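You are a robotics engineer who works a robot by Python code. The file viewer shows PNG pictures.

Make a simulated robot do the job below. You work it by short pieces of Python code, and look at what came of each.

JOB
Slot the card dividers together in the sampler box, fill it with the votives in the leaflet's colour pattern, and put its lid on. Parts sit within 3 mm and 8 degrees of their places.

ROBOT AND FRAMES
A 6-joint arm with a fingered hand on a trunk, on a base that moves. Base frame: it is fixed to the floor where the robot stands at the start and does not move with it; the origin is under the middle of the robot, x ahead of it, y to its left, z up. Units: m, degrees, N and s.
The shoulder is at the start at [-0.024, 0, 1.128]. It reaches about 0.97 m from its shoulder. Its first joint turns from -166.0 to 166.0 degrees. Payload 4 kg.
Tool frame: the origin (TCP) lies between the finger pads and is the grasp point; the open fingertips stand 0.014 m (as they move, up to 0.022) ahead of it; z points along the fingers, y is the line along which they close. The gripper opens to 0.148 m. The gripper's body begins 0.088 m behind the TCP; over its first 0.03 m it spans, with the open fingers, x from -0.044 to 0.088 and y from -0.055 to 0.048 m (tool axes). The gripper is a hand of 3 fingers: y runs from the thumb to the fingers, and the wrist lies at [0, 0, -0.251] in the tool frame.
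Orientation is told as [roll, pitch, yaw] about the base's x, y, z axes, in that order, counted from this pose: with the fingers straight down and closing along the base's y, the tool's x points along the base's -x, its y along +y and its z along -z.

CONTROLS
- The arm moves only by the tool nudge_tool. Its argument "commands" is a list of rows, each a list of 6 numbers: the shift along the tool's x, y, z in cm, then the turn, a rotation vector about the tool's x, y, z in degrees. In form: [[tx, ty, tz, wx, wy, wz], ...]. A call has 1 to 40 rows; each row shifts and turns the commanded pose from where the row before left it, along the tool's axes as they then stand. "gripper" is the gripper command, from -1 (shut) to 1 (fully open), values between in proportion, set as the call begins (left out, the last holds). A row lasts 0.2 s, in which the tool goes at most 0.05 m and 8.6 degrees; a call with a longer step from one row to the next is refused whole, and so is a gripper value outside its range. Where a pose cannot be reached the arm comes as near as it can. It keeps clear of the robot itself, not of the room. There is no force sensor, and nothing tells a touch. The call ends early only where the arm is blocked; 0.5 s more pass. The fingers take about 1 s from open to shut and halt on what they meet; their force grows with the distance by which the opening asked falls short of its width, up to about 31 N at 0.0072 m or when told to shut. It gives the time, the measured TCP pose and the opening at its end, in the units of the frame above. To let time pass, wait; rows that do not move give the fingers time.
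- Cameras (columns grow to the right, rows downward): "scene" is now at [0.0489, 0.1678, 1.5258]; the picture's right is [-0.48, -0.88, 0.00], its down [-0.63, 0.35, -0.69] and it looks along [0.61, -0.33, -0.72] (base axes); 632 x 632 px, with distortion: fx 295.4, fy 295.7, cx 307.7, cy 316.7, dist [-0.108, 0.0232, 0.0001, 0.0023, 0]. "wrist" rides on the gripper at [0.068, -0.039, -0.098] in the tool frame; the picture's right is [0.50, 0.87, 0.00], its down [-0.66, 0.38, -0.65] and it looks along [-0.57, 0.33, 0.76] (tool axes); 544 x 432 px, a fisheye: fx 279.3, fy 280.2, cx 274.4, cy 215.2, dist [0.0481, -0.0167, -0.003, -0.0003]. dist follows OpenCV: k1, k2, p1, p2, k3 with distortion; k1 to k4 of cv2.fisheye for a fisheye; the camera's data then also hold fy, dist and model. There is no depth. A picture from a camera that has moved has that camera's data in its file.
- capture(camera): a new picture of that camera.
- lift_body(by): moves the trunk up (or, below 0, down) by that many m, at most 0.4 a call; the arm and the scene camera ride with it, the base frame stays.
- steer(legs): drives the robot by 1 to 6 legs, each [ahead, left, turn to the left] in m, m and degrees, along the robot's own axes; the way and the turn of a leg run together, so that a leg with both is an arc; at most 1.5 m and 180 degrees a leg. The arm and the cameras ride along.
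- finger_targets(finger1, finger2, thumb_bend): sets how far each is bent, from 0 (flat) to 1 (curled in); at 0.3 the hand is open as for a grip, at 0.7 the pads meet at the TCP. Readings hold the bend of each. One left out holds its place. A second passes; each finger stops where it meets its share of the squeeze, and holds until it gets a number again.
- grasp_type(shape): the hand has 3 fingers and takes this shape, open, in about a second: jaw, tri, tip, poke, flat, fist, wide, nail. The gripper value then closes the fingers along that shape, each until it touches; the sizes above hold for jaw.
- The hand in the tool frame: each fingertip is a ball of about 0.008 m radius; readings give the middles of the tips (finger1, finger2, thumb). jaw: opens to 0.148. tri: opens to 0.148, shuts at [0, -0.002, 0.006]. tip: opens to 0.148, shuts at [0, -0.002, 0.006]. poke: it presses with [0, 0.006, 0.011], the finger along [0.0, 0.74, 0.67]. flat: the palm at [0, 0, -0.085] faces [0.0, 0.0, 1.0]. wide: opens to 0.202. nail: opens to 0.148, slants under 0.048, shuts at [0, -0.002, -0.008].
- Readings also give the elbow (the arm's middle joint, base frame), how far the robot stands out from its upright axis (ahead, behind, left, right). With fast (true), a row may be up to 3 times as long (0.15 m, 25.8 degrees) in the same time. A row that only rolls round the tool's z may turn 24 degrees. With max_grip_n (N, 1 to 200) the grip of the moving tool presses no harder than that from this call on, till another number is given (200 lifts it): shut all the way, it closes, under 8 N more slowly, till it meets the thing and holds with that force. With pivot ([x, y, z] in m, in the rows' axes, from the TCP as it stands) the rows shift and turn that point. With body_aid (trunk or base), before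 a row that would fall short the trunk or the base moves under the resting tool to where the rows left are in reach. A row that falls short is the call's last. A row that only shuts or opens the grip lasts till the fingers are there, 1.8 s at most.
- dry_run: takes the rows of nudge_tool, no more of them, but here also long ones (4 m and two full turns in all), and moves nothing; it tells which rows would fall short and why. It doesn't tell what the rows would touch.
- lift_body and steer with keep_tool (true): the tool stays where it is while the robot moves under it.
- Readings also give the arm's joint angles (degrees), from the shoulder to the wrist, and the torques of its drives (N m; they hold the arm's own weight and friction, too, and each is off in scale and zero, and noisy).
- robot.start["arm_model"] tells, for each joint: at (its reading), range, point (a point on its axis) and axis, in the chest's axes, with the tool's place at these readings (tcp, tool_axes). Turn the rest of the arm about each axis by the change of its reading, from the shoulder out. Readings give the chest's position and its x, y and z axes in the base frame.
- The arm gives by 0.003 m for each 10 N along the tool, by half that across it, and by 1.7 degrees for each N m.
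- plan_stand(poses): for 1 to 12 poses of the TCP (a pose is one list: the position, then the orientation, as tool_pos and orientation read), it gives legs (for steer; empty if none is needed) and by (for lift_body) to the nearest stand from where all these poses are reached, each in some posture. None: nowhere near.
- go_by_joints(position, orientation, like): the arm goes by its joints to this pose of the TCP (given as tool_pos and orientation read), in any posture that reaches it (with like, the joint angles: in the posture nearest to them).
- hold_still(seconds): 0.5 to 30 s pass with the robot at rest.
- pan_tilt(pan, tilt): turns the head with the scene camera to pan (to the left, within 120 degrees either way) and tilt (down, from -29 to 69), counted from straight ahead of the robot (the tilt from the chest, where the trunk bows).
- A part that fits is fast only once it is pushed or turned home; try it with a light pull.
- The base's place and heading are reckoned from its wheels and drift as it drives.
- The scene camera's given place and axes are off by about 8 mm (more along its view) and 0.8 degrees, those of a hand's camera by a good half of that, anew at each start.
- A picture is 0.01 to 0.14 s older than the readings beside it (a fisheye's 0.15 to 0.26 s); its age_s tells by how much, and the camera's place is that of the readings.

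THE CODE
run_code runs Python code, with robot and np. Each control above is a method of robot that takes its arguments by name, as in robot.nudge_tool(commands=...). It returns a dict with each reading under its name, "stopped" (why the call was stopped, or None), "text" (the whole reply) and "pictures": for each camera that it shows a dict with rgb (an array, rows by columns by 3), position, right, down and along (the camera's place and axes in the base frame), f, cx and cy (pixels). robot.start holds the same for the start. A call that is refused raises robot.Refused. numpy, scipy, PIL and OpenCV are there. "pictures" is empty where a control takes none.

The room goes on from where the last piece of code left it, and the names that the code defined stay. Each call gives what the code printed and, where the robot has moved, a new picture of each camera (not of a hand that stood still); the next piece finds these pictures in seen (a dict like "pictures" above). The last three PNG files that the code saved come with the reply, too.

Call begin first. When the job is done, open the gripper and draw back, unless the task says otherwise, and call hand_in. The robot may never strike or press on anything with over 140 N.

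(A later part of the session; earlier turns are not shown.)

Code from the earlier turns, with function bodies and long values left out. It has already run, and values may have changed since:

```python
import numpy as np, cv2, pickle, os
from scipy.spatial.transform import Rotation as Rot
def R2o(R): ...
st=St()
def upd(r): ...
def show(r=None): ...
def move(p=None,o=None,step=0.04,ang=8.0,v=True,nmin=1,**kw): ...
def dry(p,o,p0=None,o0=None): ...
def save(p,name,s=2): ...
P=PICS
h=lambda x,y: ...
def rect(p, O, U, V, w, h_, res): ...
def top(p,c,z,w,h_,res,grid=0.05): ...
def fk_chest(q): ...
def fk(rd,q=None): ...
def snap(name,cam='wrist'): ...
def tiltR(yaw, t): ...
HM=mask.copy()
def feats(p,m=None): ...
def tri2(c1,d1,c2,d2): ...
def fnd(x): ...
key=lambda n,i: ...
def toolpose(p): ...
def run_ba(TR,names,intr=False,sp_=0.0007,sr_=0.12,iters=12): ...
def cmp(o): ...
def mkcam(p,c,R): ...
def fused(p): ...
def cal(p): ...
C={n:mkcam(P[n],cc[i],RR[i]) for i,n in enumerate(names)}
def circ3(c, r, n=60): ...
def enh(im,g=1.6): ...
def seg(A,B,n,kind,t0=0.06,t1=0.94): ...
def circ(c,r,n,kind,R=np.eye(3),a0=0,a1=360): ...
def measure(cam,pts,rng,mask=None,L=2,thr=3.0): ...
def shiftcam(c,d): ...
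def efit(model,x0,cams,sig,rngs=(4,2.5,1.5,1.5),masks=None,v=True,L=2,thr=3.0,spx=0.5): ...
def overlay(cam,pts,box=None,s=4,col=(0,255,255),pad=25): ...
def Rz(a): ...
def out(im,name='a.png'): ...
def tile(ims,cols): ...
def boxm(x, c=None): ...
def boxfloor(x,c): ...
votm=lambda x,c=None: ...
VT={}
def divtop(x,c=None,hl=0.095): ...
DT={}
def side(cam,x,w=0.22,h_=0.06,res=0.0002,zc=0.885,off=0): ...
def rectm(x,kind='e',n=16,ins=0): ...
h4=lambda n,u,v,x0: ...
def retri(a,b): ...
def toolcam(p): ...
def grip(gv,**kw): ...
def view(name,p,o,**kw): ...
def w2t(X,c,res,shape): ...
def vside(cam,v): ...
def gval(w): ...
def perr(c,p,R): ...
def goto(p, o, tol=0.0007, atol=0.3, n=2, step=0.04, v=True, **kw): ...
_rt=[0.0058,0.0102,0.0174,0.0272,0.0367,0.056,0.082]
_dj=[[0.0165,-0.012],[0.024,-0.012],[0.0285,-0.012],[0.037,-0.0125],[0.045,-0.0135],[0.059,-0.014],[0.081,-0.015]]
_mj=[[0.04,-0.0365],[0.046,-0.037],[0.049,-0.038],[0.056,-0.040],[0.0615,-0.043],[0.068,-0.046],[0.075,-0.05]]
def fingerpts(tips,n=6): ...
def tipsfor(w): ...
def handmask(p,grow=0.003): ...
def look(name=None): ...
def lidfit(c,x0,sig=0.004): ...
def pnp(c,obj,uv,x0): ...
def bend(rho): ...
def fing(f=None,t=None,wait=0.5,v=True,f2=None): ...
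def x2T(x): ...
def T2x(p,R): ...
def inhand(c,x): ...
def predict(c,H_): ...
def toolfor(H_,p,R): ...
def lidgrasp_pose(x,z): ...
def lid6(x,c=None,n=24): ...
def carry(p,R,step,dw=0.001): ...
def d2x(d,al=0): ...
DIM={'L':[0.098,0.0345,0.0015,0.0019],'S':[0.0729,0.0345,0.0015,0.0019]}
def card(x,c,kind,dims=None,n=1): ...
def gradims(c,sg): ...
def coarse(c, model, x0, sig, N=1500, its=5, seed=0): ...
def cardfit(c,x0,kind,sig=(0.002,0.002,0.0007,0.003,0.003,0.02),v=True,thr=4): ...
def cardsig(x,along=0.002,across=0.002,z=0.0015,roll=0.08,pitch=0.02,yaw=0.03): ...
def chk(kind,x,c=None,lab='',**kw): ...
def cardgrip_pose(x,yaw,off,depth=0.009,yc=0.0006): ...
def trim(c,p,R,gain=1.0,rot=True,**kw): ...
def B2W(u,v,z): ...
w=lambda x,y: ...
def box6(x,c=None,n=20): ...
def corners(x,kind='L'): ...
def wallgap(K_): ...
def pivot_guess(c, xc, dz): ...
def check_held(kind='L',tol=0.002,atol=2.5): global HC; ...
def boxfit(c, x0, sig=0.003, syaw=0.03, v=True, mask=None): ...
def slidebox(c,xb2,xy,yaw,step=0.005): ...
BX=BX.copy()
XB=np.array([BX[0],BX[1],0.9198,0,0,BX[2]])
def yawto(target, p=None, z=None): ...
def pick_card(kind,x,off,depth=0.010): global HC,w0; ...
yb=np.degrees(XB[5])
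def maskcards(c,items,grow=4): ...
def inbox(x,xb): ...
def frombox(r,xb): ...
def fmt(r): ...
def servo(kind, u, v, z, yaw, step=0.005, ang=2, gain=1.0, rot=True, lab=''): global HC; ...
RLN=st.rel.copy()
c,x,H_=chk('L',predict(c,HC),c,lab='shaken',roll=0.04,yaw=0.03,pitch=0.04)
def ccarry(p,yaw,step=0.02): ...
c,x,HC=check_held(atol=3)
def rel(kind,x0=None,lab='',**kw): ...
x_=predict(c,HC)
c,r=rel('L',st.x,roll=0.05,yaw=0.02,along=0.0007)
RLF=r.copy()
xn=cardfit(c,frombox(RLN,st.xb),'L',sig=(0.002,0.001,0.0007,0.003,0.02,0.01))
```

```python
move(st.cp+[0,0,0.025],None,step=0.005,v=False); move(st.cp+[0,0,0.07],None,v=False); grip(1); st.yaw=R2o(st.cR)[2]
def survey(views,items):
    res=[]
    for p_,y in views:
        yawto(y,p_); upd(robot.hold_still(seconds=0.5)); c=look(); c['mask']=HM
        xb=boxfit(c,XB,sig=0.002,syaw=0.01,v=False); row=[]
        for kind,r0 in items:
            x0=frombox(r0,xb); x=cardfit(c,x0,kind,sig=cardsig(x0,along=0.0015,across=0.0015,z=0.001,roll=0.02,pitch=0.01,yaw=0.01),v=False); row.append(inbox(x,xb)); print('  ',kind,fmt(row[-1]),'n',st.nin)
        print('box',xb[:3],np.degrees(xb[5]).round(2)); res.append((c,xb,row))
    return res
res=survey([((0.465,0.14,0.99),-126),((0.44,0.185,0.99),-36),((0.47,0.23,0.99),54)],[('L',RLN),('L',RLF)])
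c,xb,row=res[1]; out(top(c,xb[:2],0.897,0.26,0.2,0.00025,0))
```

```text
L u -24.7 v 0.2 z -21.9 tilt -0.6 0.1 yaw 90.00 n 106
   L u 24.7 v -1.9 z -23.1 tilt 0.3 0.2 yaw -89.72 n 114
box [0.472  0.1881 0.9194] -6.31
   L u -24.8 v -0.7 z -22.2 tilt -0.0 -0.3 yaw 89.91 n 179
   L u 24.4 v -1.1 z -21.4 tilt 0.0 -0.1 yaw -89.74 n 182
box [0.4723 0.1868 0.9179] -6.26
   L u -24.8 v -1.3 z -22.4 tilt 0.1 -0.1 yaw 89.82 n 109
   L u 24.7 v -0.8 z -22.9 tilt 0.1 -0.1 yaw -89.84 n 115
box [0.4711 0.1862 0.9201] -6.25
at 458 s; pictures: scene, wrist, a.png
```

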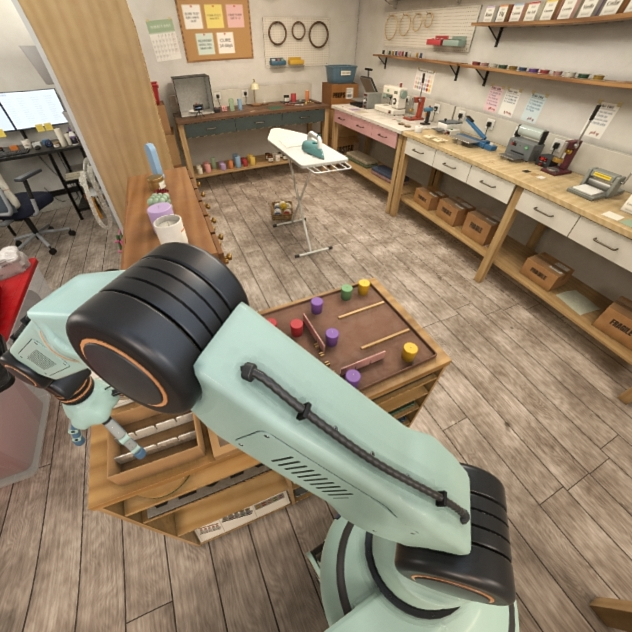

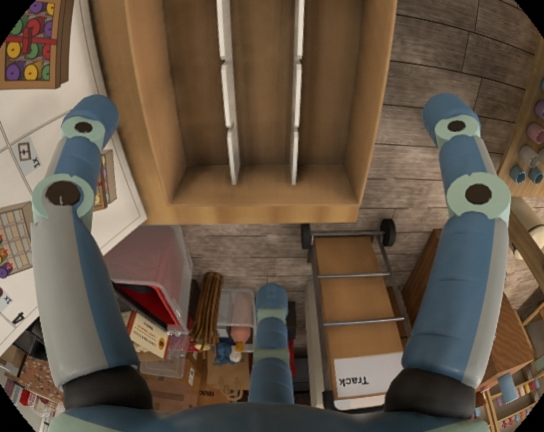

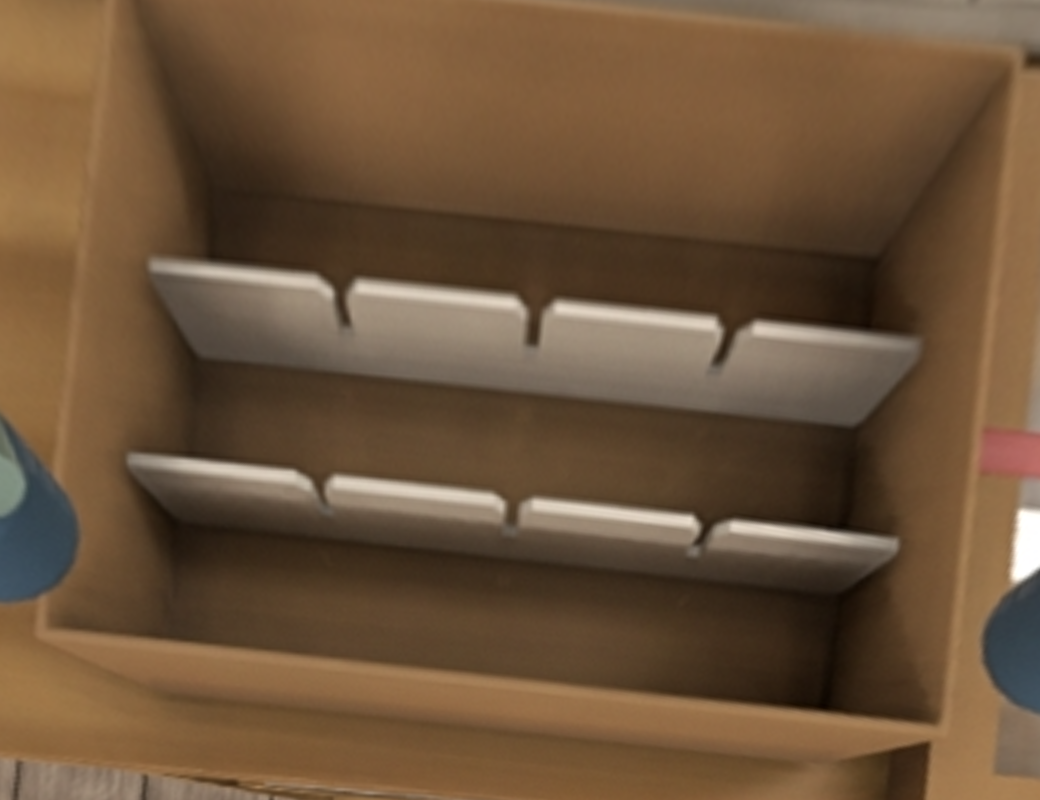

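```python
RLN=np.array([-0.0248,-0.0005,-0.0225,0,0,np.radians(89.9)]); RLF=np.array([0.0246,-0.0009,-0.0225,0,0,np.radians(-89.75)])
XB=np.array([0.4716,0.1864,0.9198,0,0,np.radians(-6.28)]); BX[:3]=[XB[0],XB[1],XB[5]]
u1=np.array([0.866,0.5,0]);n1=np.array([0.5,-0.866,0]);ims=[]
for gv in (-0.2,-0.47,-0.75,-0.87,-1):
    p=P['g%.2f'%gv]
    im=rect(toolcam(p),u1*0.04+n1*0.008+np.array([0,0,-0.025]),-u1,[0,0,1],0.08,0.10,0.0002).copy(); ny,nx=im.shape[:2]
    for r_ in np.arange(0,0.081,0.01):
        for z in np.arange(-0.07,0.021,0.01): cv2.drawMarker(im,(int(round(nx/2-(r_-0.04)/0.0002)),int(round(ny/2+(z+0.025)/0.0002))),(255,0,0) if abs(r_-0.04)<1e-4 or abs(z)<1e-4 else (0,255,255),0,5,1)
    ims.append(im); print(gv,np.hypot(*p['rd']['fingertips'][0][:2]),p['rd']['fingertips'][0][2])
out(tile(ims,3))
```

```text
-0.2 0.035623728047468585 0.006
-0.47 0.02664301034042512 0.0063
-0.75 0.016224672569885655 0.0047
-0.87 0.00925904962725657 0.004
-1 0.005916924876994806 0.0054
at 458 s; pictures: a.png
```

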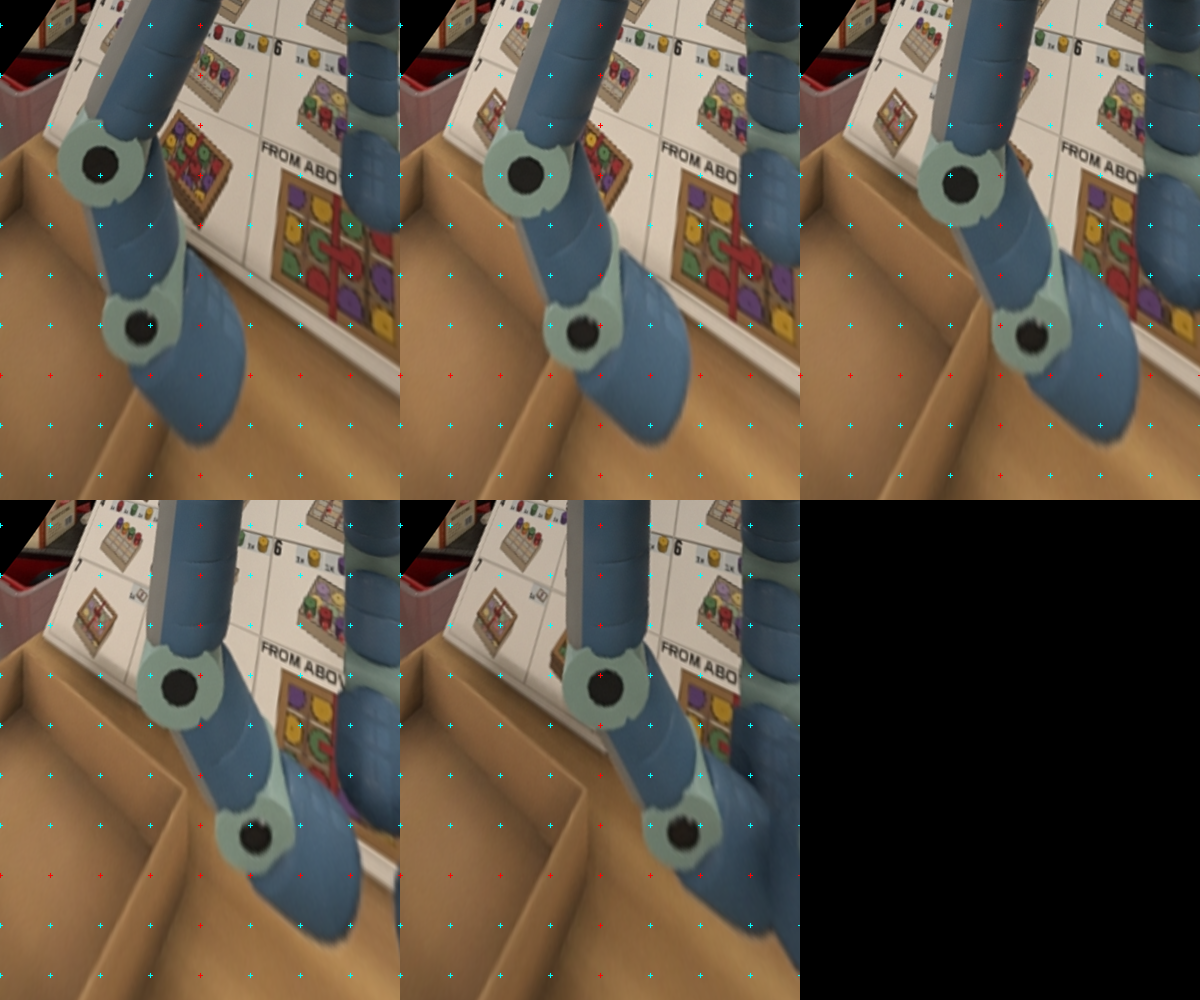

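```python
_frt=[0.0059,0.0093,0.0162,0.0266,0.0356,0.056,0.082]
_fdj=[[0.0235,-0.0095],[0.028,-0.009],[0.0337,-0.009],[0.0435,-0.0095],[0.0517,-0.011],[0.067,-0.013],[0.086,-0.015]]
_fmj=[[0.039,-0.038],[0.043,-0.038],[0.048,-0.039],[0.055,-0.041],[0.060,-0.043],[0.068,-0.047],[0.075,-0.052]]
def fingerpts(tips,n=6):
    S=[]
    for k,t in enumerate(np.array(tips)):
        rho=np.hypot(t[0],t[1]);u=np.array([t[0],t[1],0])/rho;ez=np.array([0,0,1.])
        rt,dj,mj=(_rt,_dj,_mj) if k==2 else (_frt,_fdj,_fmj)
        f=lambda T:u*np.interp(rho,rt,np.array(T)[:,0])+ez*np.interp(rho,rt,np.array(T)[:,1])
        ch=[t,f(dj),f(mj),u*0.037-ez*0.088];rr=[0.0085,0.0095,0.0095,0.010]
        for i in range(3):
            for s in np.linspace(0,1,n+1): S.append(np.r_[ch[i]+(ch[i+1]-ch[i])*s,rr[i]+(rr[i+1]-rr[i])*s])
    return np.array(S)
def tips2(rf,rt): return [[rf*0.866,rf*0.5,0.0058],[-rf*0.866,rf*0.5,0.0058],[0,-rt,0.0058]]
def d_cyl(Q,c,r=0.0196,h=0.047):
    dr=np.hypot(Q[:,0]-c[0],Q[:,1]-c[1])-r; dz=np.maximum(Q[:,2]-c[2],c[2]-h-Q[:,2])
    return np.where((dr<0)&(dz<0),np.maximum(dr,dz),np.hypot(np.maximum(dr,0),np.maximum(dz,0)))
def d_box(Q,o,R,half):
    q=np.abs((Q-o)@R)-half; return np.linalg.norm(np.maximum(q,0),axis=1)+np.minimum(q.max(1),0)
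def card_ob(kind,x):
    o,R=x2T(x);hl,H,ht,_=DIM[kind]; return ('b',o-R[:,2]*H/2,R,np.array([hl,ht,H/2]))
def wall_obs(xb):
    o,R=x2T(xb);a,b=BX[4],BX[5]
    return {'wall%d'%i:('b',o+R@np.array([u,v,-0.03]),R,np.array(hf)) for i,(u,v,hf) in enumerate([(a,0,[0.0014,b,0.03]),(-a,0,[0.0014,b,0.03]),(0,b,[a,0.0014,0.03]),(0,-b,[a,0.0014,0.03])])}
def clear(p,R,tips,obs):
    S=fingerpts(tips); Q=p+S[:,:3]@R.T; best=(9,None)
    for k,o in obs.items():
        d=(d_cyl(Q,o[1]) if o[0]=='c' else d_box(Q,*o[1:]))-S[:,3]
        if d.min()<best[0]: best=(round(float(d.min()),4),k)
    return best
XS={'S1':d2x(DT['S1'],0.0003),'S2':d2x(DT['S2'],0.0057),'S3':d2x(DT['S3'],0.0052)}
for k,vs in (('S1',('c10','c4','c8')),('S2',('f1','c8','c1')),('S3',('c2','c8','c25'))):
    XS[k]=np.mean([cardfit(C[n],XS[k],'S',v=False) for n in vs],0); print(k,XS[k])
VOB={k:('c',v[:3]) for k,v in VT.items()}
for k,x in XS.items():
    for flip in (0,-180):
        o=[]
        for off in (-0.02,-0.01,0,0.01,0.02):
            Gp,GR=cardgrip_pose(x,np.degrees(x[5])+flip,off,0.008,0.0035)
            o.append((off,)+clear(Gp,GR,tips2(0.019,0.019),VOB))
        print(k,round(np.degrees(x[5])+flip),o)
```

```text
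S1 [ 0.4127 -0.374   0.8986  0.0007  0.002   1.4971]
S2 [ 0.581  -0.3087  0.8981  0.0006  0.0003 -0.0682]
S3 [ 0.583  -0.1188  0.8989  0.002   0.0002 -0.0396]
S1 86 [(-0.02, -0.0112, 'P1'), (-0.01, -0.0074, 'P1'), (0, 0.0, 'P1'), (0.01, 0.0081, 'P1'), (0.02, 0.0166, 'P1')]
S1 -94 [(-0.02, 0.0467, 'P1'), (-0.01, 0.0403, 'P1'), (0, 0.0304, 'P1'), (0.01, 0.0205, 'P1'), (0.02, 0.0108, 'P1')]
S2 -4 [(-0.02, -0.0012, 'R3'), (-0.01, -0.0066, 'R3'), (0, -0.0095, 'R3'), (0.01, -0.0088, 'R3'), (0.02, -0.0033, 'R3')]
S2 -184 [(-0.02, -0.0123, 'P2'), (-0.01, -0.0113, 'P2'), (0, -0.0078, 'P2'), (0.01, -0.0044, 'R3'), (0.02, -0.0103, 'R3')]
S3 -2 [(-0.02, 0.0187, 'R1'), (-0.01, 0.0177, 'R1'), (0, 0.0186, 'R1'), (0.01, 0.0214, 'R1'), (0.02, 0.0259, 'R1')]
S3 -182 [(-0.02, 0.029, 'R1'), (-0.01, 0.0308, 'R1'), (0, 0.034, 'R1'), (0.01, 0.0328, 'R2'), (0.02, 0.029, 'R2')]
at 458 s; pictures: none, as the robot has not moved
```

```python
yb=np.degrees(XB[5])
yawto(-20,[0.46,0.0,1.02]); yawto(-94.2,[0.415,-0.374,1.0])
x=XS['S1'].copy(); x[3:5]=0; x[2]=0.899; x[5]-=np.pi
c,x=pick_card('S',x,0.0,depth=0.008)
ccarry([x[0],x[1],1.0],np.degrees(x[5]),0.012); c,x,HC=check_held('S')
ccarry([0.45,-0.05,1.01],-45); c,x,HC=check_held('S')
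ccarry(B2W(0,-0.0007,1.0),yb+14); c,x,HC=check_held('S')
c,r=rel('S')
c,r=servo('S',0,-0.0007,0.041,14,step=0.01)
c,r=servo('S',0,-0.0007,0.040,14)
out(overlay(c,card(st.x,c,'S')+st.bpts,box=(0,0,544,432),s=2))
```

```text
hover card [ 0.413  -0.3747  0.899 ] [  0.09   0.02 -94.43] | in hand mm [ 0.4 -2.6 26.5] [0.1 0.3 0.1] n 115
down card [ 0.4135 -0.3742  0.8991] [  0.21  -0.1  -94.3 ] | in hand mm [-0.4 -3.6 -0.9] [-0.2 -0.1  0. ] n 133
shut card [ 0.4146 -0.3747  0.8991] [ -0.21  -1.73 -94.62] | in hand mm [-0.9 -2.5 -0.9] [-1.8 -0.4  0.3] n 92
0.0 [[0.0059, 0.0048, 0.0061], [-0.0065, 0.0049, 0.0064], [0.0002, -0.0093, 0.0069]]
lift card [ 0.4141 -0.3739  0.9075] [ -1.05  -1.82 -94.7 ] | in hand mm [-0.5 -2.8 -1.2] [-2.  -1.2  0.4] n 95
 card [ 0.4128 -0.3764  1.0008] [ -0.31  -0.3  -94.46] | in hand mm [-0.5 -2.6 -1.4] [-2.3 -1.4  0.2] n 95
 card [ 0.4482 -0.0505  1.0101] [  1.33  -1.28 -44.66] | in hand mm [-0.5 -2.8 -1.4] [-4.  -1.4 -0.3] n 94
 card [0.4724 0.1846 1.0004] [-0.08  0.71  7.06] | in hand mm [-0.6 -3.  -1.7] [-4.1 -0.6  0.1] n 79
 u 1.0 v -1.1 z 80.2 tilt -0.1 0.8 yaw 13.31 | n 80 hand [-0.7 -3.1 -1.9] dH deg 0.2 | box d [-0.1 -0.7  0.6] 0.07 | tq -23.46 -5.08
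 u -0.6 v -1.3 z 41.9 tilt 0.2 -0.0 yaw 14.27 | n 83 hand [-0.7 -3.1 -1.9] dH deg 0.3 | box d [-0.3 -1.1  0.4] 0.0 | tq -23.71 -5.04
 u 0.5 v -0.8 z 39.9 tilt -0.2 0.1 yaw 13.76 | n 78 hand [-0.6 -3.  -1.8] dH deg 0.1 | box d [-0.2 -0.5 -0.2] 0.11 | tq -23.66 -5.09
at 489 s; pictures: scene, wrist, a.png
```

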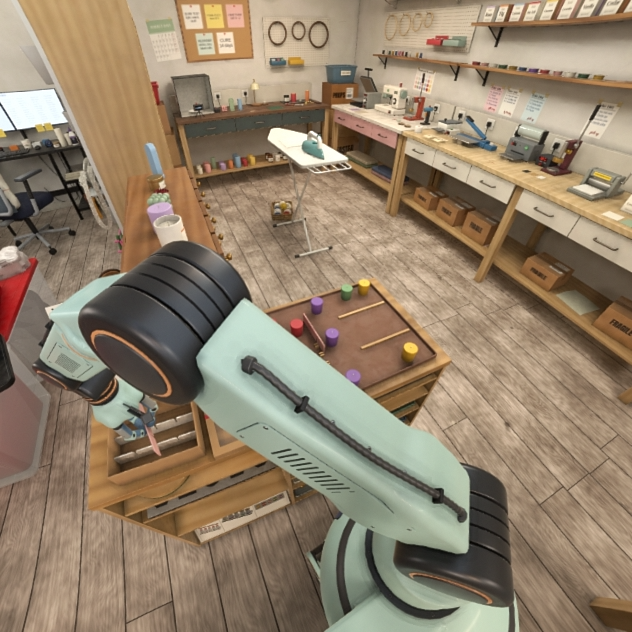

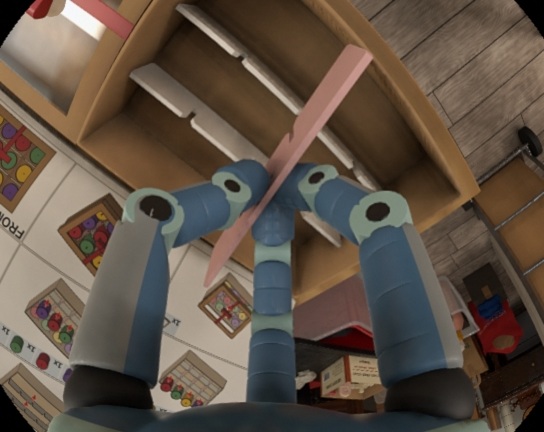

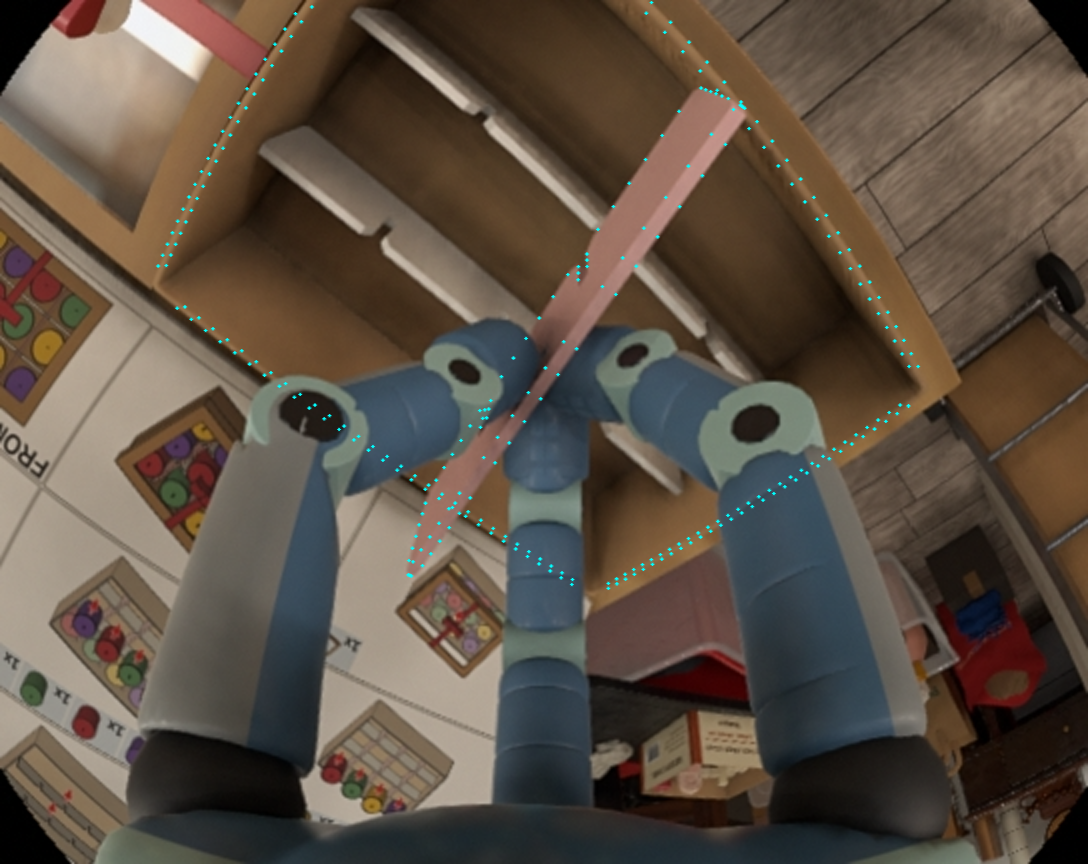

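```python
c,r=servo('S',0,-0.0007,0.028,14,step=0.004,rot=False)
assert abs(r[2]-0.028)<0.002
c,r=servo('S',0,-0.0007,0.018,7,step=0.004,ang=2)
if abs(r[0])>0.0005: c,r=servo('S',0,-0.0007,0.018,7,rot=False)
c,r=servo('S',0,-0.0007,0.017,0,ang=1.5)
def longs(c,x=None):
    cc=dict(c); 
    if x is not None: cc['mask']=maskcards(c,[('S',x)])
    o=[]
    for r0 in (RLN,RLF):
        x0=frombox(r0,st.xb); xx=cardfit(cc,x0,'L',sig=cardsig(x0,along=0.001,across=0.0015,z=0.0005,roll=0.03,pitch=0.004,yaw=0.008),v=False); o.append(xx); print('   long',fmt(inbox(xx,st.xb)),'n',st.nin)
    return o
LL=longs(c,st.x)
out(overlay(c,card(st.x,c,'S')+card(LL[0],c,'L')+card(LL[1],c,'L'),box=(80,0,460,340),s=3))
```

```text
u -0.4 v -1.0 z 25.6 tilt -0.4 0.5 yaw 13.51 | n 84 hand [-0.7 -3.  -1.8] dH deg 0.2 | box d [-0.7 -0.5  1.1] 0.36 | tq -24.06 -5.06
Traceback (most recent call last):
  File "code94", line 3, in <module>
    assert abs(r[2]-0.028)<0.002
           ^^^^^^^^^^^^^^^^^^^^^
AssertionError
at 490 s; pictures: scene, wrist
```

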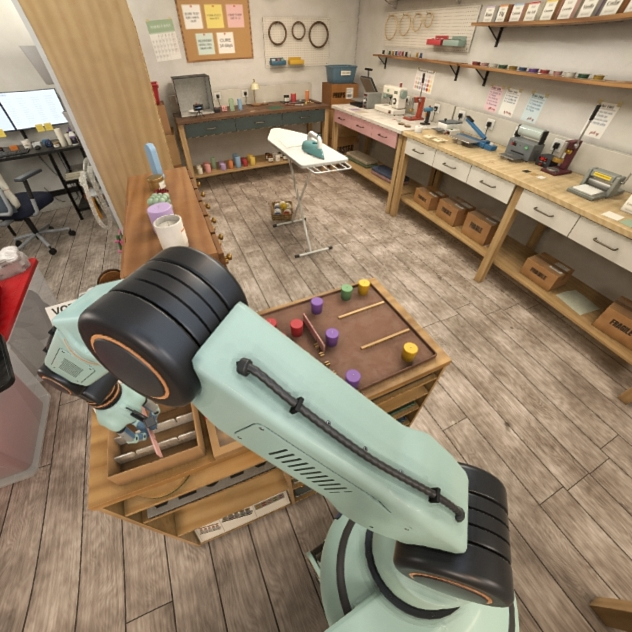

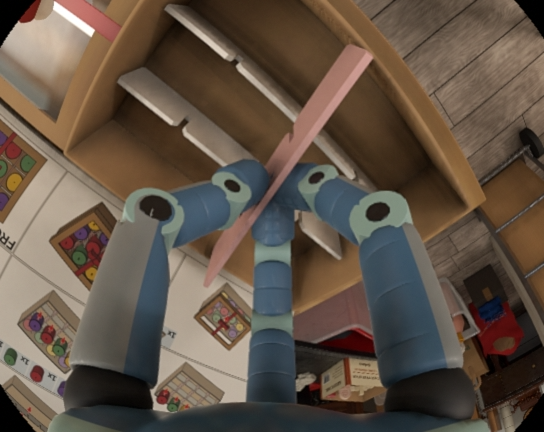

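```python
PLACED=[('L',RLN),('L',RLF)]
def asm_model(x,c,rim=True):
    o,R=x2T(x);pts=[]
    if rim:
        a,b=BX[4]-0.0013,BX[5]-0.0013
        K_=[o+R@np.array(v) for v in([a,b,0],[-a,b,0],[-a,-b,0],[a,-b,0])]
        pts+=sum([seg(K_[i],K_[(i+1)%4],30,'+') for i in range(4)],[])
    for kind,r0 in PLACED:
        pts+=[p for p in card(frombox(r0,x),c,kind,n=2) if p[2] in '+-']
    return pts
def asmfit(c,x0,mask=None,sig=0.0015,syaw=0.008,v=False):
    x0=np.array(x0,float); sg=[sig,sig,0.0006,0.0015,0.0015,syaw]; c=dict(c)
    if mask is not None: c['mask']=mask
    x1,sc=coarse(c,asm_model,x0,sg,N=400,its=4)
    x=efit2(asm_model,x0,x1,[c],sg,rngs=(2.5,1.5,1.5),L=1,thr=3,v=False)
    st.bpts=asm_model(x,c); st.nb=len(measure(c,st.bpts,1.5,c['mask'],1,3))
    if v: print('  asm',x[:3],np.degrees(x[3:]).round(2),'n',st.nb)
    return x
def rel(kind,x0=None,lab='',**kw):
    c=look(); kw=dict(dict(roll=0.02,yaw=0.015,pitch=0.015,along=0.001,across=0.001,z=0.001),**kw)
    x0=predict(c,HC) if x0 is None else x0
    x=cardfit(c,x0,kind,sig=cardsig(x0,**kw),v=False); n=st.nin; H_=inhand(c,x)
    xb=asmfit(c,XB,maskcards(c,[(kind,x)])); r=inbox(x,xb)
    print(lab,fmt(r),'| n',n,st.nb,'hand',(H_[0]*1000).round(1),'dH deg %.1f'%np.degrees(Rot.from_matrix(H_[1]@HC[1].T).magnitude()),'| box d',((xb-XB)[:3]*1000).round(1),np.degrees(xb[5]-XB[5]).round(2),'| tq',st.r['joint torques'][1],st.r['joint torques'][3])
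    st.xb=xb; st.x=x; st.H=H_; st.rel=r; return c,r
c,r=rel('S')
c,r=servo('S',0,-0.0007,0.019,7,step=0.004,ang=2)
if abs(r[0])>0.0005: c,r=servo('S',0,-0.0007,0.019,7,rot=False)
c,r=servo('S',0,-0.0007,0.018,0,ang=1.5)
def longs(c,x=None):
    cc=dict(c); 
    if x is not None: cc['mask']=maskcards(c,[('S',x)])
    o=[]
    for r0 in (RLN,RLF):
        x0=frombox(r0,st.xb); xx=cardfit(cc,x0,'L',sig=cardsig(x0,along=0.001,across=0.0015,z=0.0005,roll=0.03,pitch=0.004,yaw=0.008),v=False); o.append(xx); print('   long',fmt(inbox(xx,st.xb)),'n',st.nin)
    return o
LL=longs(c,st.x)
out(overlay(c,card(st.x,c,'S')+st.bpts,box=(80,0,460,340),s=3))
```

```text
u -0.3 v -0.3 z 26.7 tilt -0.3 0.4 yaw 13.77 | n 85 190 hand [-0.7 -3.  -1.8] dH deg 0.2 | box d [-0.9 -1.2 -0. ] 0.11 | tq -24.06 -5.06
 u 0.2 v -1.0 z 19.1 tilt -0.2 -0.1 yaw 7.02 | n 89 172 hand [-0.7 -3.1 -1.9] dH deg 0.0 | box d [-0.3 -0.5  0.5] 0.05 | tq -24.08 -4.91
 u 0.4 v 0.2 z 18.2 tilt 0.2 -0.5 yaw -0.12 | n 92 179 hand [-0.7 -3.  -1.7] dH deg 0.2 | box d [-0.2 -0.6 -0.1] 0.06 | tq -24.18 -4.68
   long u -24.7 v 0.4 z -22.8 tilt -0.1 -0.3 yaw 89.89 n 155
   long u 24.6 v 0.2 z -22.6 tilt 0.1 -0.5 yaw -89.71 n 69
at 494 s; pictures: scene, wrist, a.png
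```

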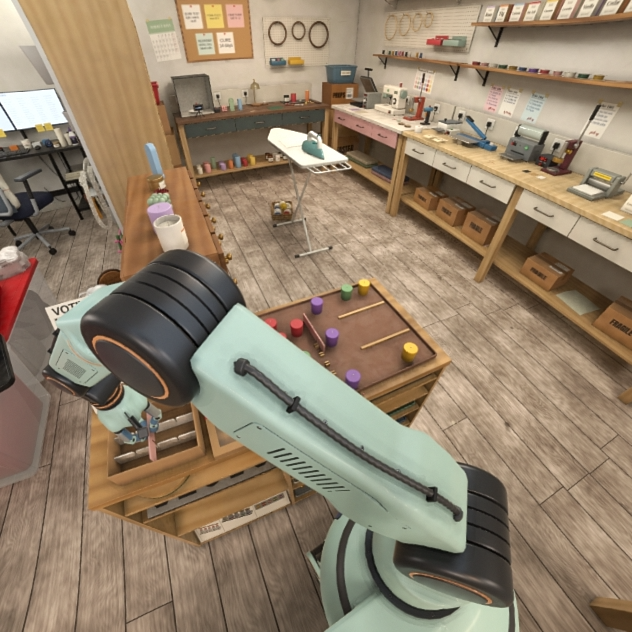

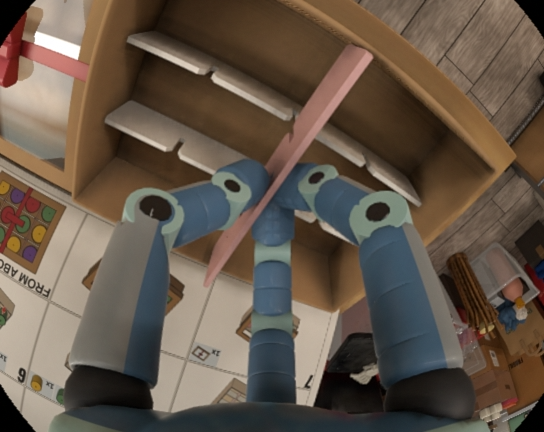

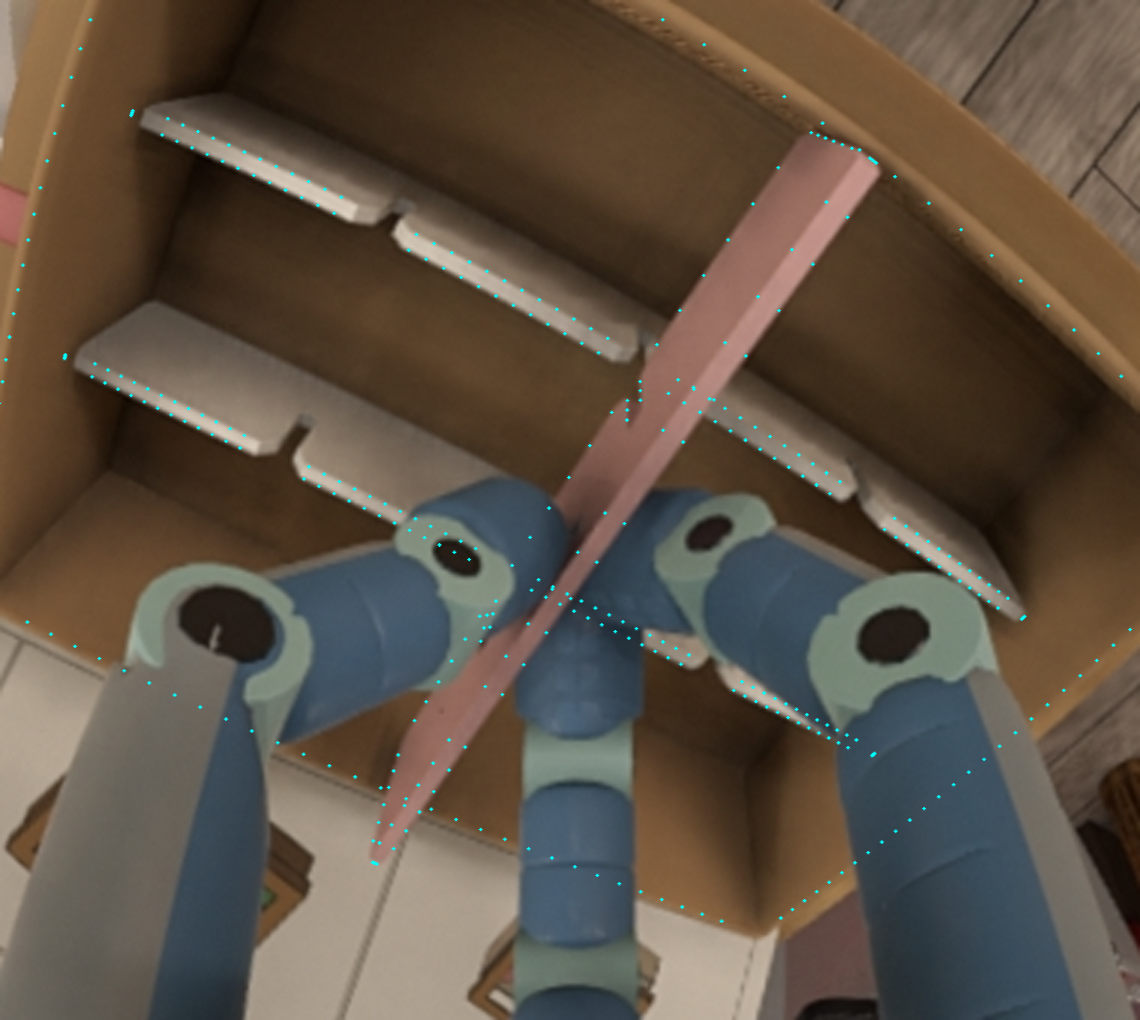

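```python
RLN[1]=0.0001; RLF[1]=0.0001
c,r=servo('S',0,0.0001,0.006,0,step=0.003,rot=False)
c,r=servo('S',0,0.0001,-0.003,0,step=0.003,rot=False); LL=longs(c,st.x)
```

```text
u -0.1 v 0.0 z 6.3 tilt 0.2 -0.7 yaw -0.25 | n 93 174 hand [-0.7 -3.  -1.7] dH deg 0.2 | box d [-0.4 -0.5  0.7] 0.03 | tq -24.41 -4.64
 u 0.4 v 0.1 z -2.6 tilt 0.1 -0.5 yaw -0.26 | n 91 162 hand [-0.6 -2.9 -1.3] dH deg 0.1 | box d [-1.6 -0.3  0.4] 0.1 | tq -24.27 -4.65
   long u -24.6 v 0.4 z -22.9 tilt -0.2 -0.4 yaw 89.83 n 129
   long u 24.8 v 0.0 z -22.9 tilt 0.0 -0.6 yaw -89.80 n 77
at 497 s; pictures: scene, wrist
```

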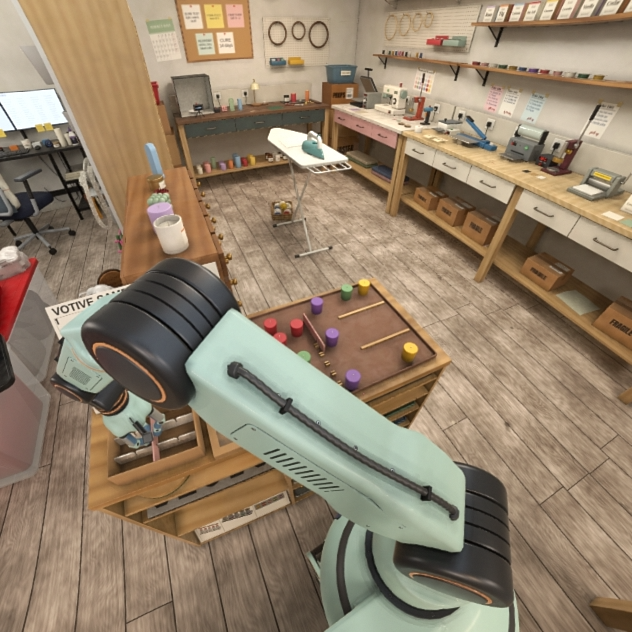

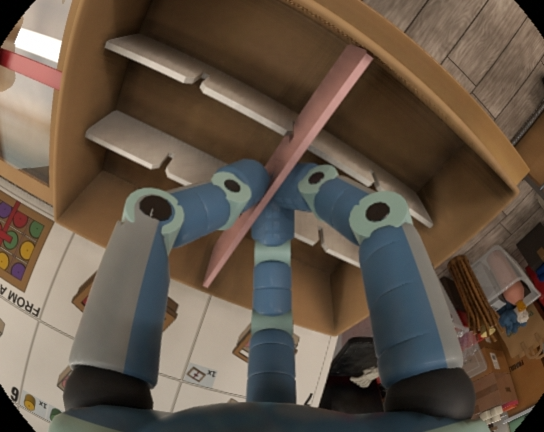

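```python
c,r=servo('S',0,0.0001,-0.012,0,step=0.002,rot=False)
assert r[2]<-0.009
c,r=servo('S',0,0.0001,-0.019,0,step=0.002,rot=False); LL=longs(c,st.x)
obs=wall_obs(st.xb); obs.update({'LN':card_ob('L',LL[0]),'LF':card_ob('L',LL[1])})
print(clear(c['TP'],c['TR'],st.r['fingertips'],obs),clear(c['TP']+[0,0,-0.0035],c['TR'],st.r['fingertips'],obs),st.r['fingertips'])
```

```text
u 0.8 v -0.1 z -13.0 tilt 0.1 0.1 yaw -0.24 | n 90 154 hand [-1.5 -2.8 -1.1] dH deg 0.7 | box d [-1.2 -0.6  0.5] 0.11 | tq -24.48 -4.53
 u 1.0 v -0.4 z -18.5 tilt 0.3 0.8 yaw 0.02 | n 91 146 hand [-1.6 -3.1 -1.9] dH deg 0.8 | box d [-1.3 -0.5  0.2] 0.11 | tq -24.4 -4.5
   long u -24.5 v 0.3 z -22.9 tilt -0.2 -0.4 yaw 89.76 n 112
   long u 24.9 v -0.3 z -22.8 tilt 0.0 -0.7 yaw -89.80 n 69
(-0.0005, 'LN') (-0.003, 'LN') [[0.006, 0.0045, 0.0068], [-0.0055, 0.0042, 0.0061], [0.0001, -0.0093, 0.0066]]
at 501 s; pictures: scene, wrist
```

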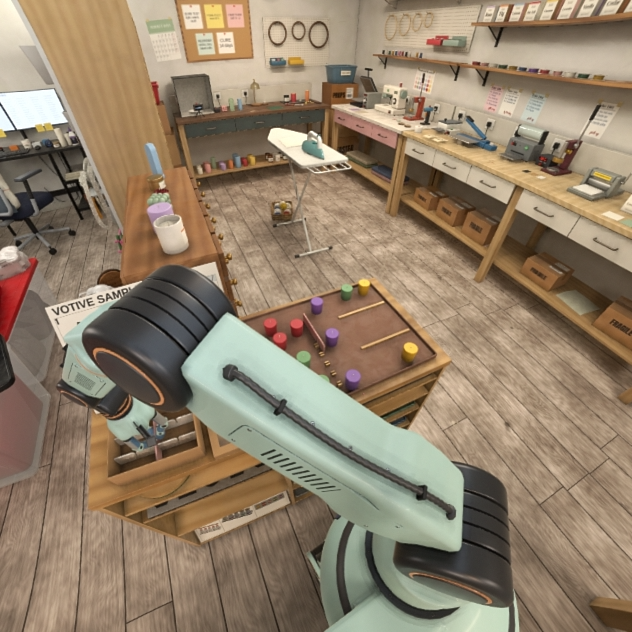

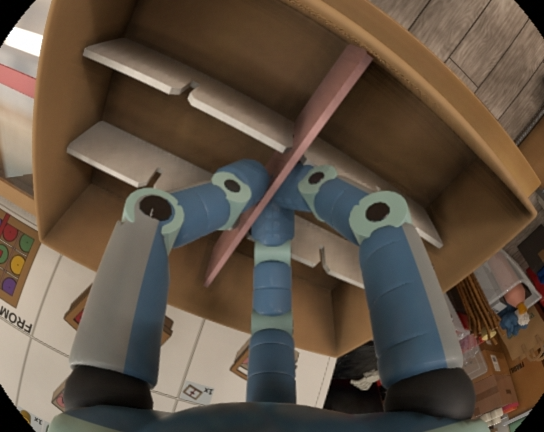

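```python
x_=st.x.copy()
fing(0.0095,0.018); move(st.cp+0.0025*st.cR[:,1]+[0,0,0.002],None,v=False); upd(robot.hold_still(seconds=0.5))
x_[2]-=0.002; c,r=rel('S',x_,z=0.002,roll=0.03)
move(st.cp+[0,0,0.02],None,step=0.004,v=False); upd(robot.hold_still(seconds=0.5)); c,r=rel('S',st.x,z=0.002,roll=0.03); LL=longs(c,st.x)
```

```text
tips [[0.0074, 0.0051, 0.006], [-0.0084, 0.005, 0.0053], [-0.0001, -0.0199, 0.006]] w 0.0112
 u 1.3 v -0.6 z -22.9 tilt 0.3 1.6 yaw 0.64 | n 103 130 hand [-1.6 -5.8  4.7] dH deg 1.4 | box d [-2.6 -0.9  0.5] -0.46 | tq -24.24 -4.61
 u 1.1 v -0.6 z -22.7 tilt 0.1 2.2 yaw 0.70 | n 96 142 hand [-2.3 -5.2 24.7] dH deg 2.0 | box d [-2.4 -1.5 -0.1] -0.46 | tq -24.07 -4.8
   long u -26.0 v -0.5 z -22.5 tilt 0.2 -3.1 yaw 90.69 n 126
   long u 25.3 v -0.1 z -22.9 tilt -0.0 -0.4 yaw -89.48 n 83
at 505 s; pictures: scene, wrist
```

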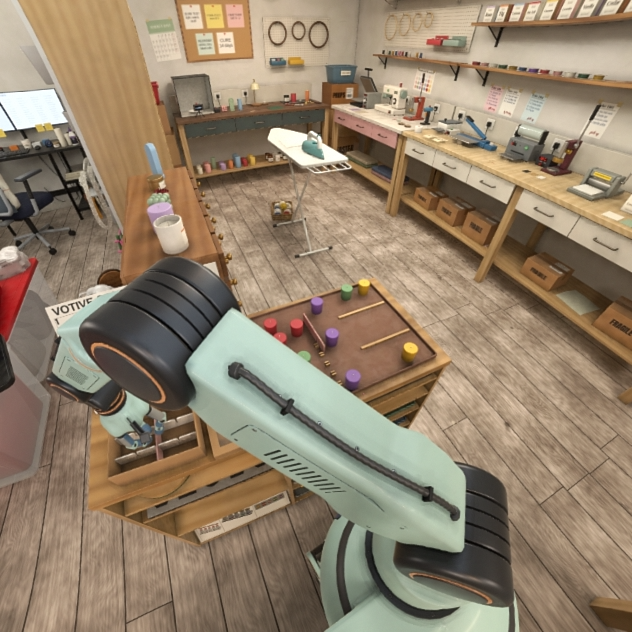

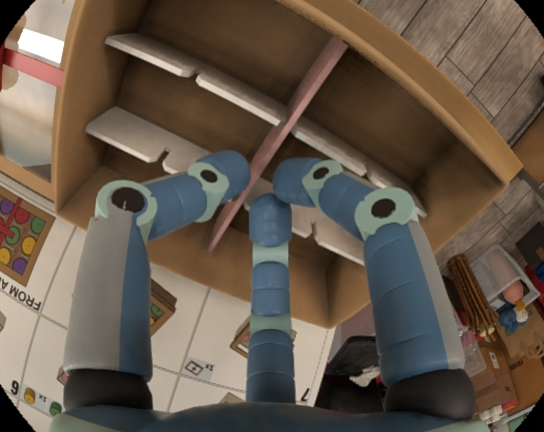

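```python
move(st.cp+[0,0,0.07],None,v=False); grip(1); st.yaw=R2o(st.cR)[2]
RSM=np.array([0,-0.0003,-0.0227,0,0,0.])
XB[0]-=0.001
res=survey([((0.44,0.185,0.99),-36),((0.465,0.17,0.99),-126)],[('L',RLN),('L',RLF),('S',RSM)])
c,xb,row=res[0]; out(top(c,xb[:2],0.897,0.26,0.2,0.00025,0))
```

```text
L u -28.7 v -1.4 z -22.3 tilt -0.0 -3.2 yaw 90.23 n 179
   L u 22.7 v -1.8 z -21.8 tilt 0.3 -0.3 yaw -89.69 n 182
   S u -1.9 v -1.8 z -23.2 tilt 0.2 0.5 yaw -0.21 n 80
box [0.4729 0.186  0.9177] -6.19
   L u -26.4 v -2.2 z -23.0 tilt 0.7 -2.8 yaw 90.02 n 134
   L u 25.0 v -2.1 z -23.3 tilt 0.6 0.2 yaw -89.94 n 137
   S u -0.5 v -2.5 z -23.4 tilt -0.3 0.0 yaw -0.14 n 132
box [0.4694 0.1866 0.9203] -6.24
at 513 s; pictures: scene, wrist, a.png
```

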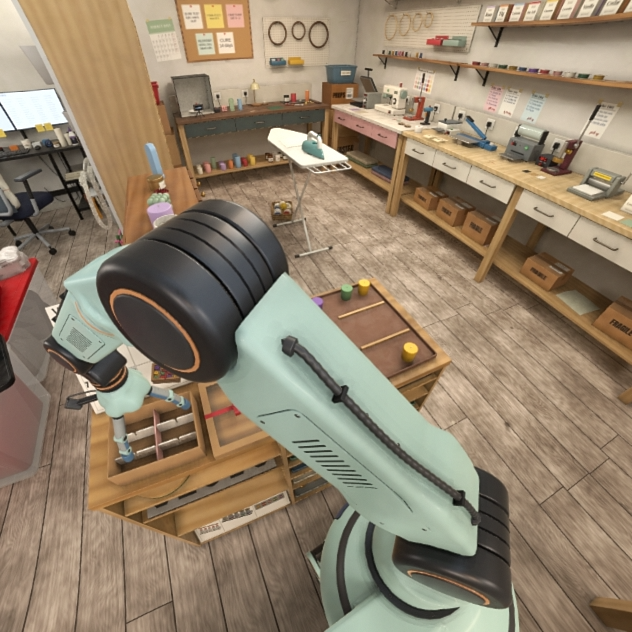

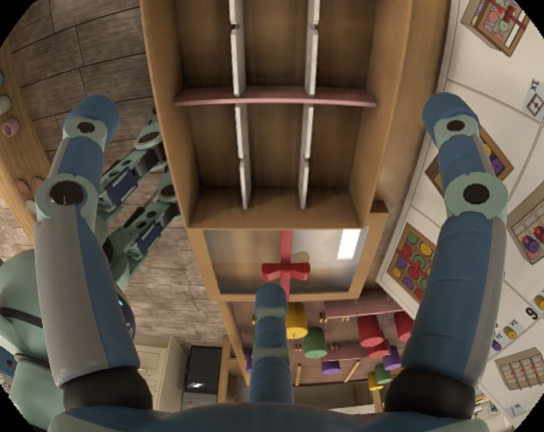

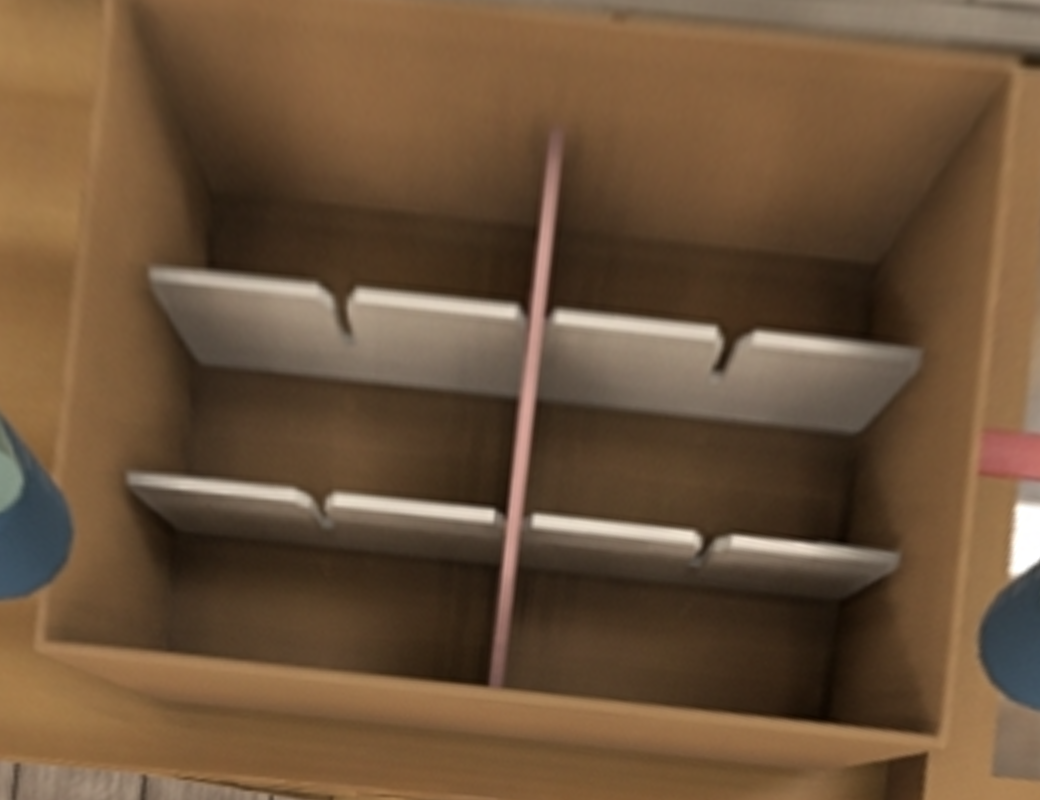

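```python
def boxridge(c,x0,sig=0.002,v=False):
    mod=lambda x,c:box6(x,c,30)
    x=efit(mod,x0,[c],[sig,sig,0.0006,0.001,0.001,0.01],rngs=(5,3,2,1.5),thr=1.0,v=False,L=3)
    st.nb=len(measure(c,mod(x,c),1.5,c['mask'],3,1.0))
    if v: print('  boxr',x[:3],np.degrees(x[3:]).round(2),st.nb)
    return x
XB[0]=0.4698
for c,xb,row in res:
    xr=boxridge(c,XB,v=True)
    for r_ in row: print('    ',fmt(inbox(frombox(r_,xb),xr)))
c=res[1][0]; xr=boxridge(c,XB); o,R=x2T(xr)
im=enh(rect(c,o+R@np.array([0,-0.04,0]),R[:,0]*-1,R[:,1]*-1,0.17,0.16,0.00017)).copy()
for u in(-BX[4],BX[4]): cv2.line(im,(int(500+u/0.00017),0),(int(500+u/0.00017),40),(0,255,255),1)
cv2.line(im,(480,int(470.5+(BX[5]-0.04)/0.00017)),(520,int(470.5+(BX[5]-0.04)/0.00017)),(0,255,255),1)
out(im)
```

```text
boxr [0.4703 0.1849 0.9195] [ 0.02  0.05 -6.14] 101
     u -26.3 v -0.0 z -24.1 tilt 0.0 -3.1 yaw 90.19
     u 25.2 v -0.5 z -23.7 tilt 0.3 -0.2 yaw -89.73
     u 0.6 v -0.5 z -25.0 tilt 0.2 0.6 yaw -0.25
  boxr [0.4692 0.1846 0.9204] [ 0.03 -0.03 -6.34] 84
     u -26.4 v -0.2 z -23.0 tilt 0.7 -2.8 yaw 90.12
     u 25.0 v -0.1 z -23.3 tilt 0.6 0.1 yaw -89.83
     u -0.4 v -0.5 z -23.4 tilt -0.4 0.0 yaw -0.03
at 513 s; pictures: a.png
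```

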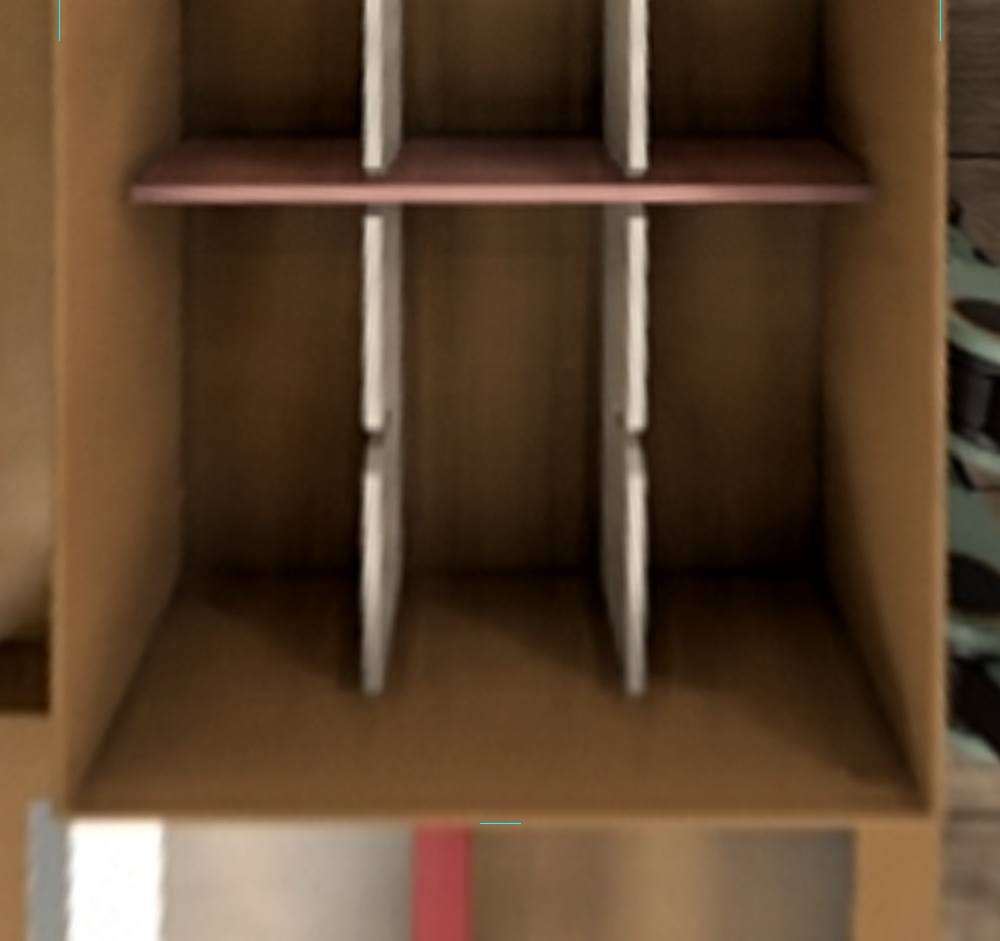

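```python
XB=np.array([0.4697,0.1847,0.9199,0,0,np.radians(-6.25)]); BX[:3]=[XB[0],XB[1],XB[5]]; yb=np.degrees(XB[5])
RLN[:]=[-0.0263,-0.0001,-0.0228,0,np.radians(-2.9),np.radians(90.1)]; RLF[:]=[0.0251,-0.0002,-0.0228,0,0,np.radians(-89.8)]; RSM[:]=[0,-0.0005,-0.0229,0,0,0]
PLACED=[('L',RLN),('L',RLF),('S',RSM)]
yawto(-160,[0.47,-0.02,1.02]); yawto(-182.3,[0.52,-0.15,1.0]); move([0.583,-0.1222,0.97],None,v=False)
x=XS['S3'].copy(); x[3:5]=0; x[2]=0.899; x[5]-=np.pi
c,x=pick_card('S',x,0.0,depth=0.008)
```

```text
hover card [ 0.5829 -0.1192  0.8991] [  -0.17   -0.04 -182.26] | in hand mm [-0.4 -3.5 26.2] [-0.  -0.3 -0.1] n 116
down card [ 0.583  -0.1193  0.8995] [  -0.08   -0.08 -182.23] | in hand mm [-0.9 -3.  -2.8] [-0.1 -0.2  0.3] n 122
shut card [ 0.5827 -0.1194  0.8996] [  -2.58    0.22 -182.27] | in hand mm [-1.1 -2.9 -3.2] [-2.6 -0.3  0.2] n 98
0.0 [[0.006, 0.0047, 0.0056], [-0.007, 0.0057, 0.0058], [-0.0001, -0.0101, 0.0074]]
lift card [ 0.5823 -0.1188  0.9079] [ -4.49   0.54 177.69] | in hand mm [-1.1 -3.4 -3.6] [-4.5 -0.3  0.2] n 88
at 528 s; pictures: scene, wrist
```

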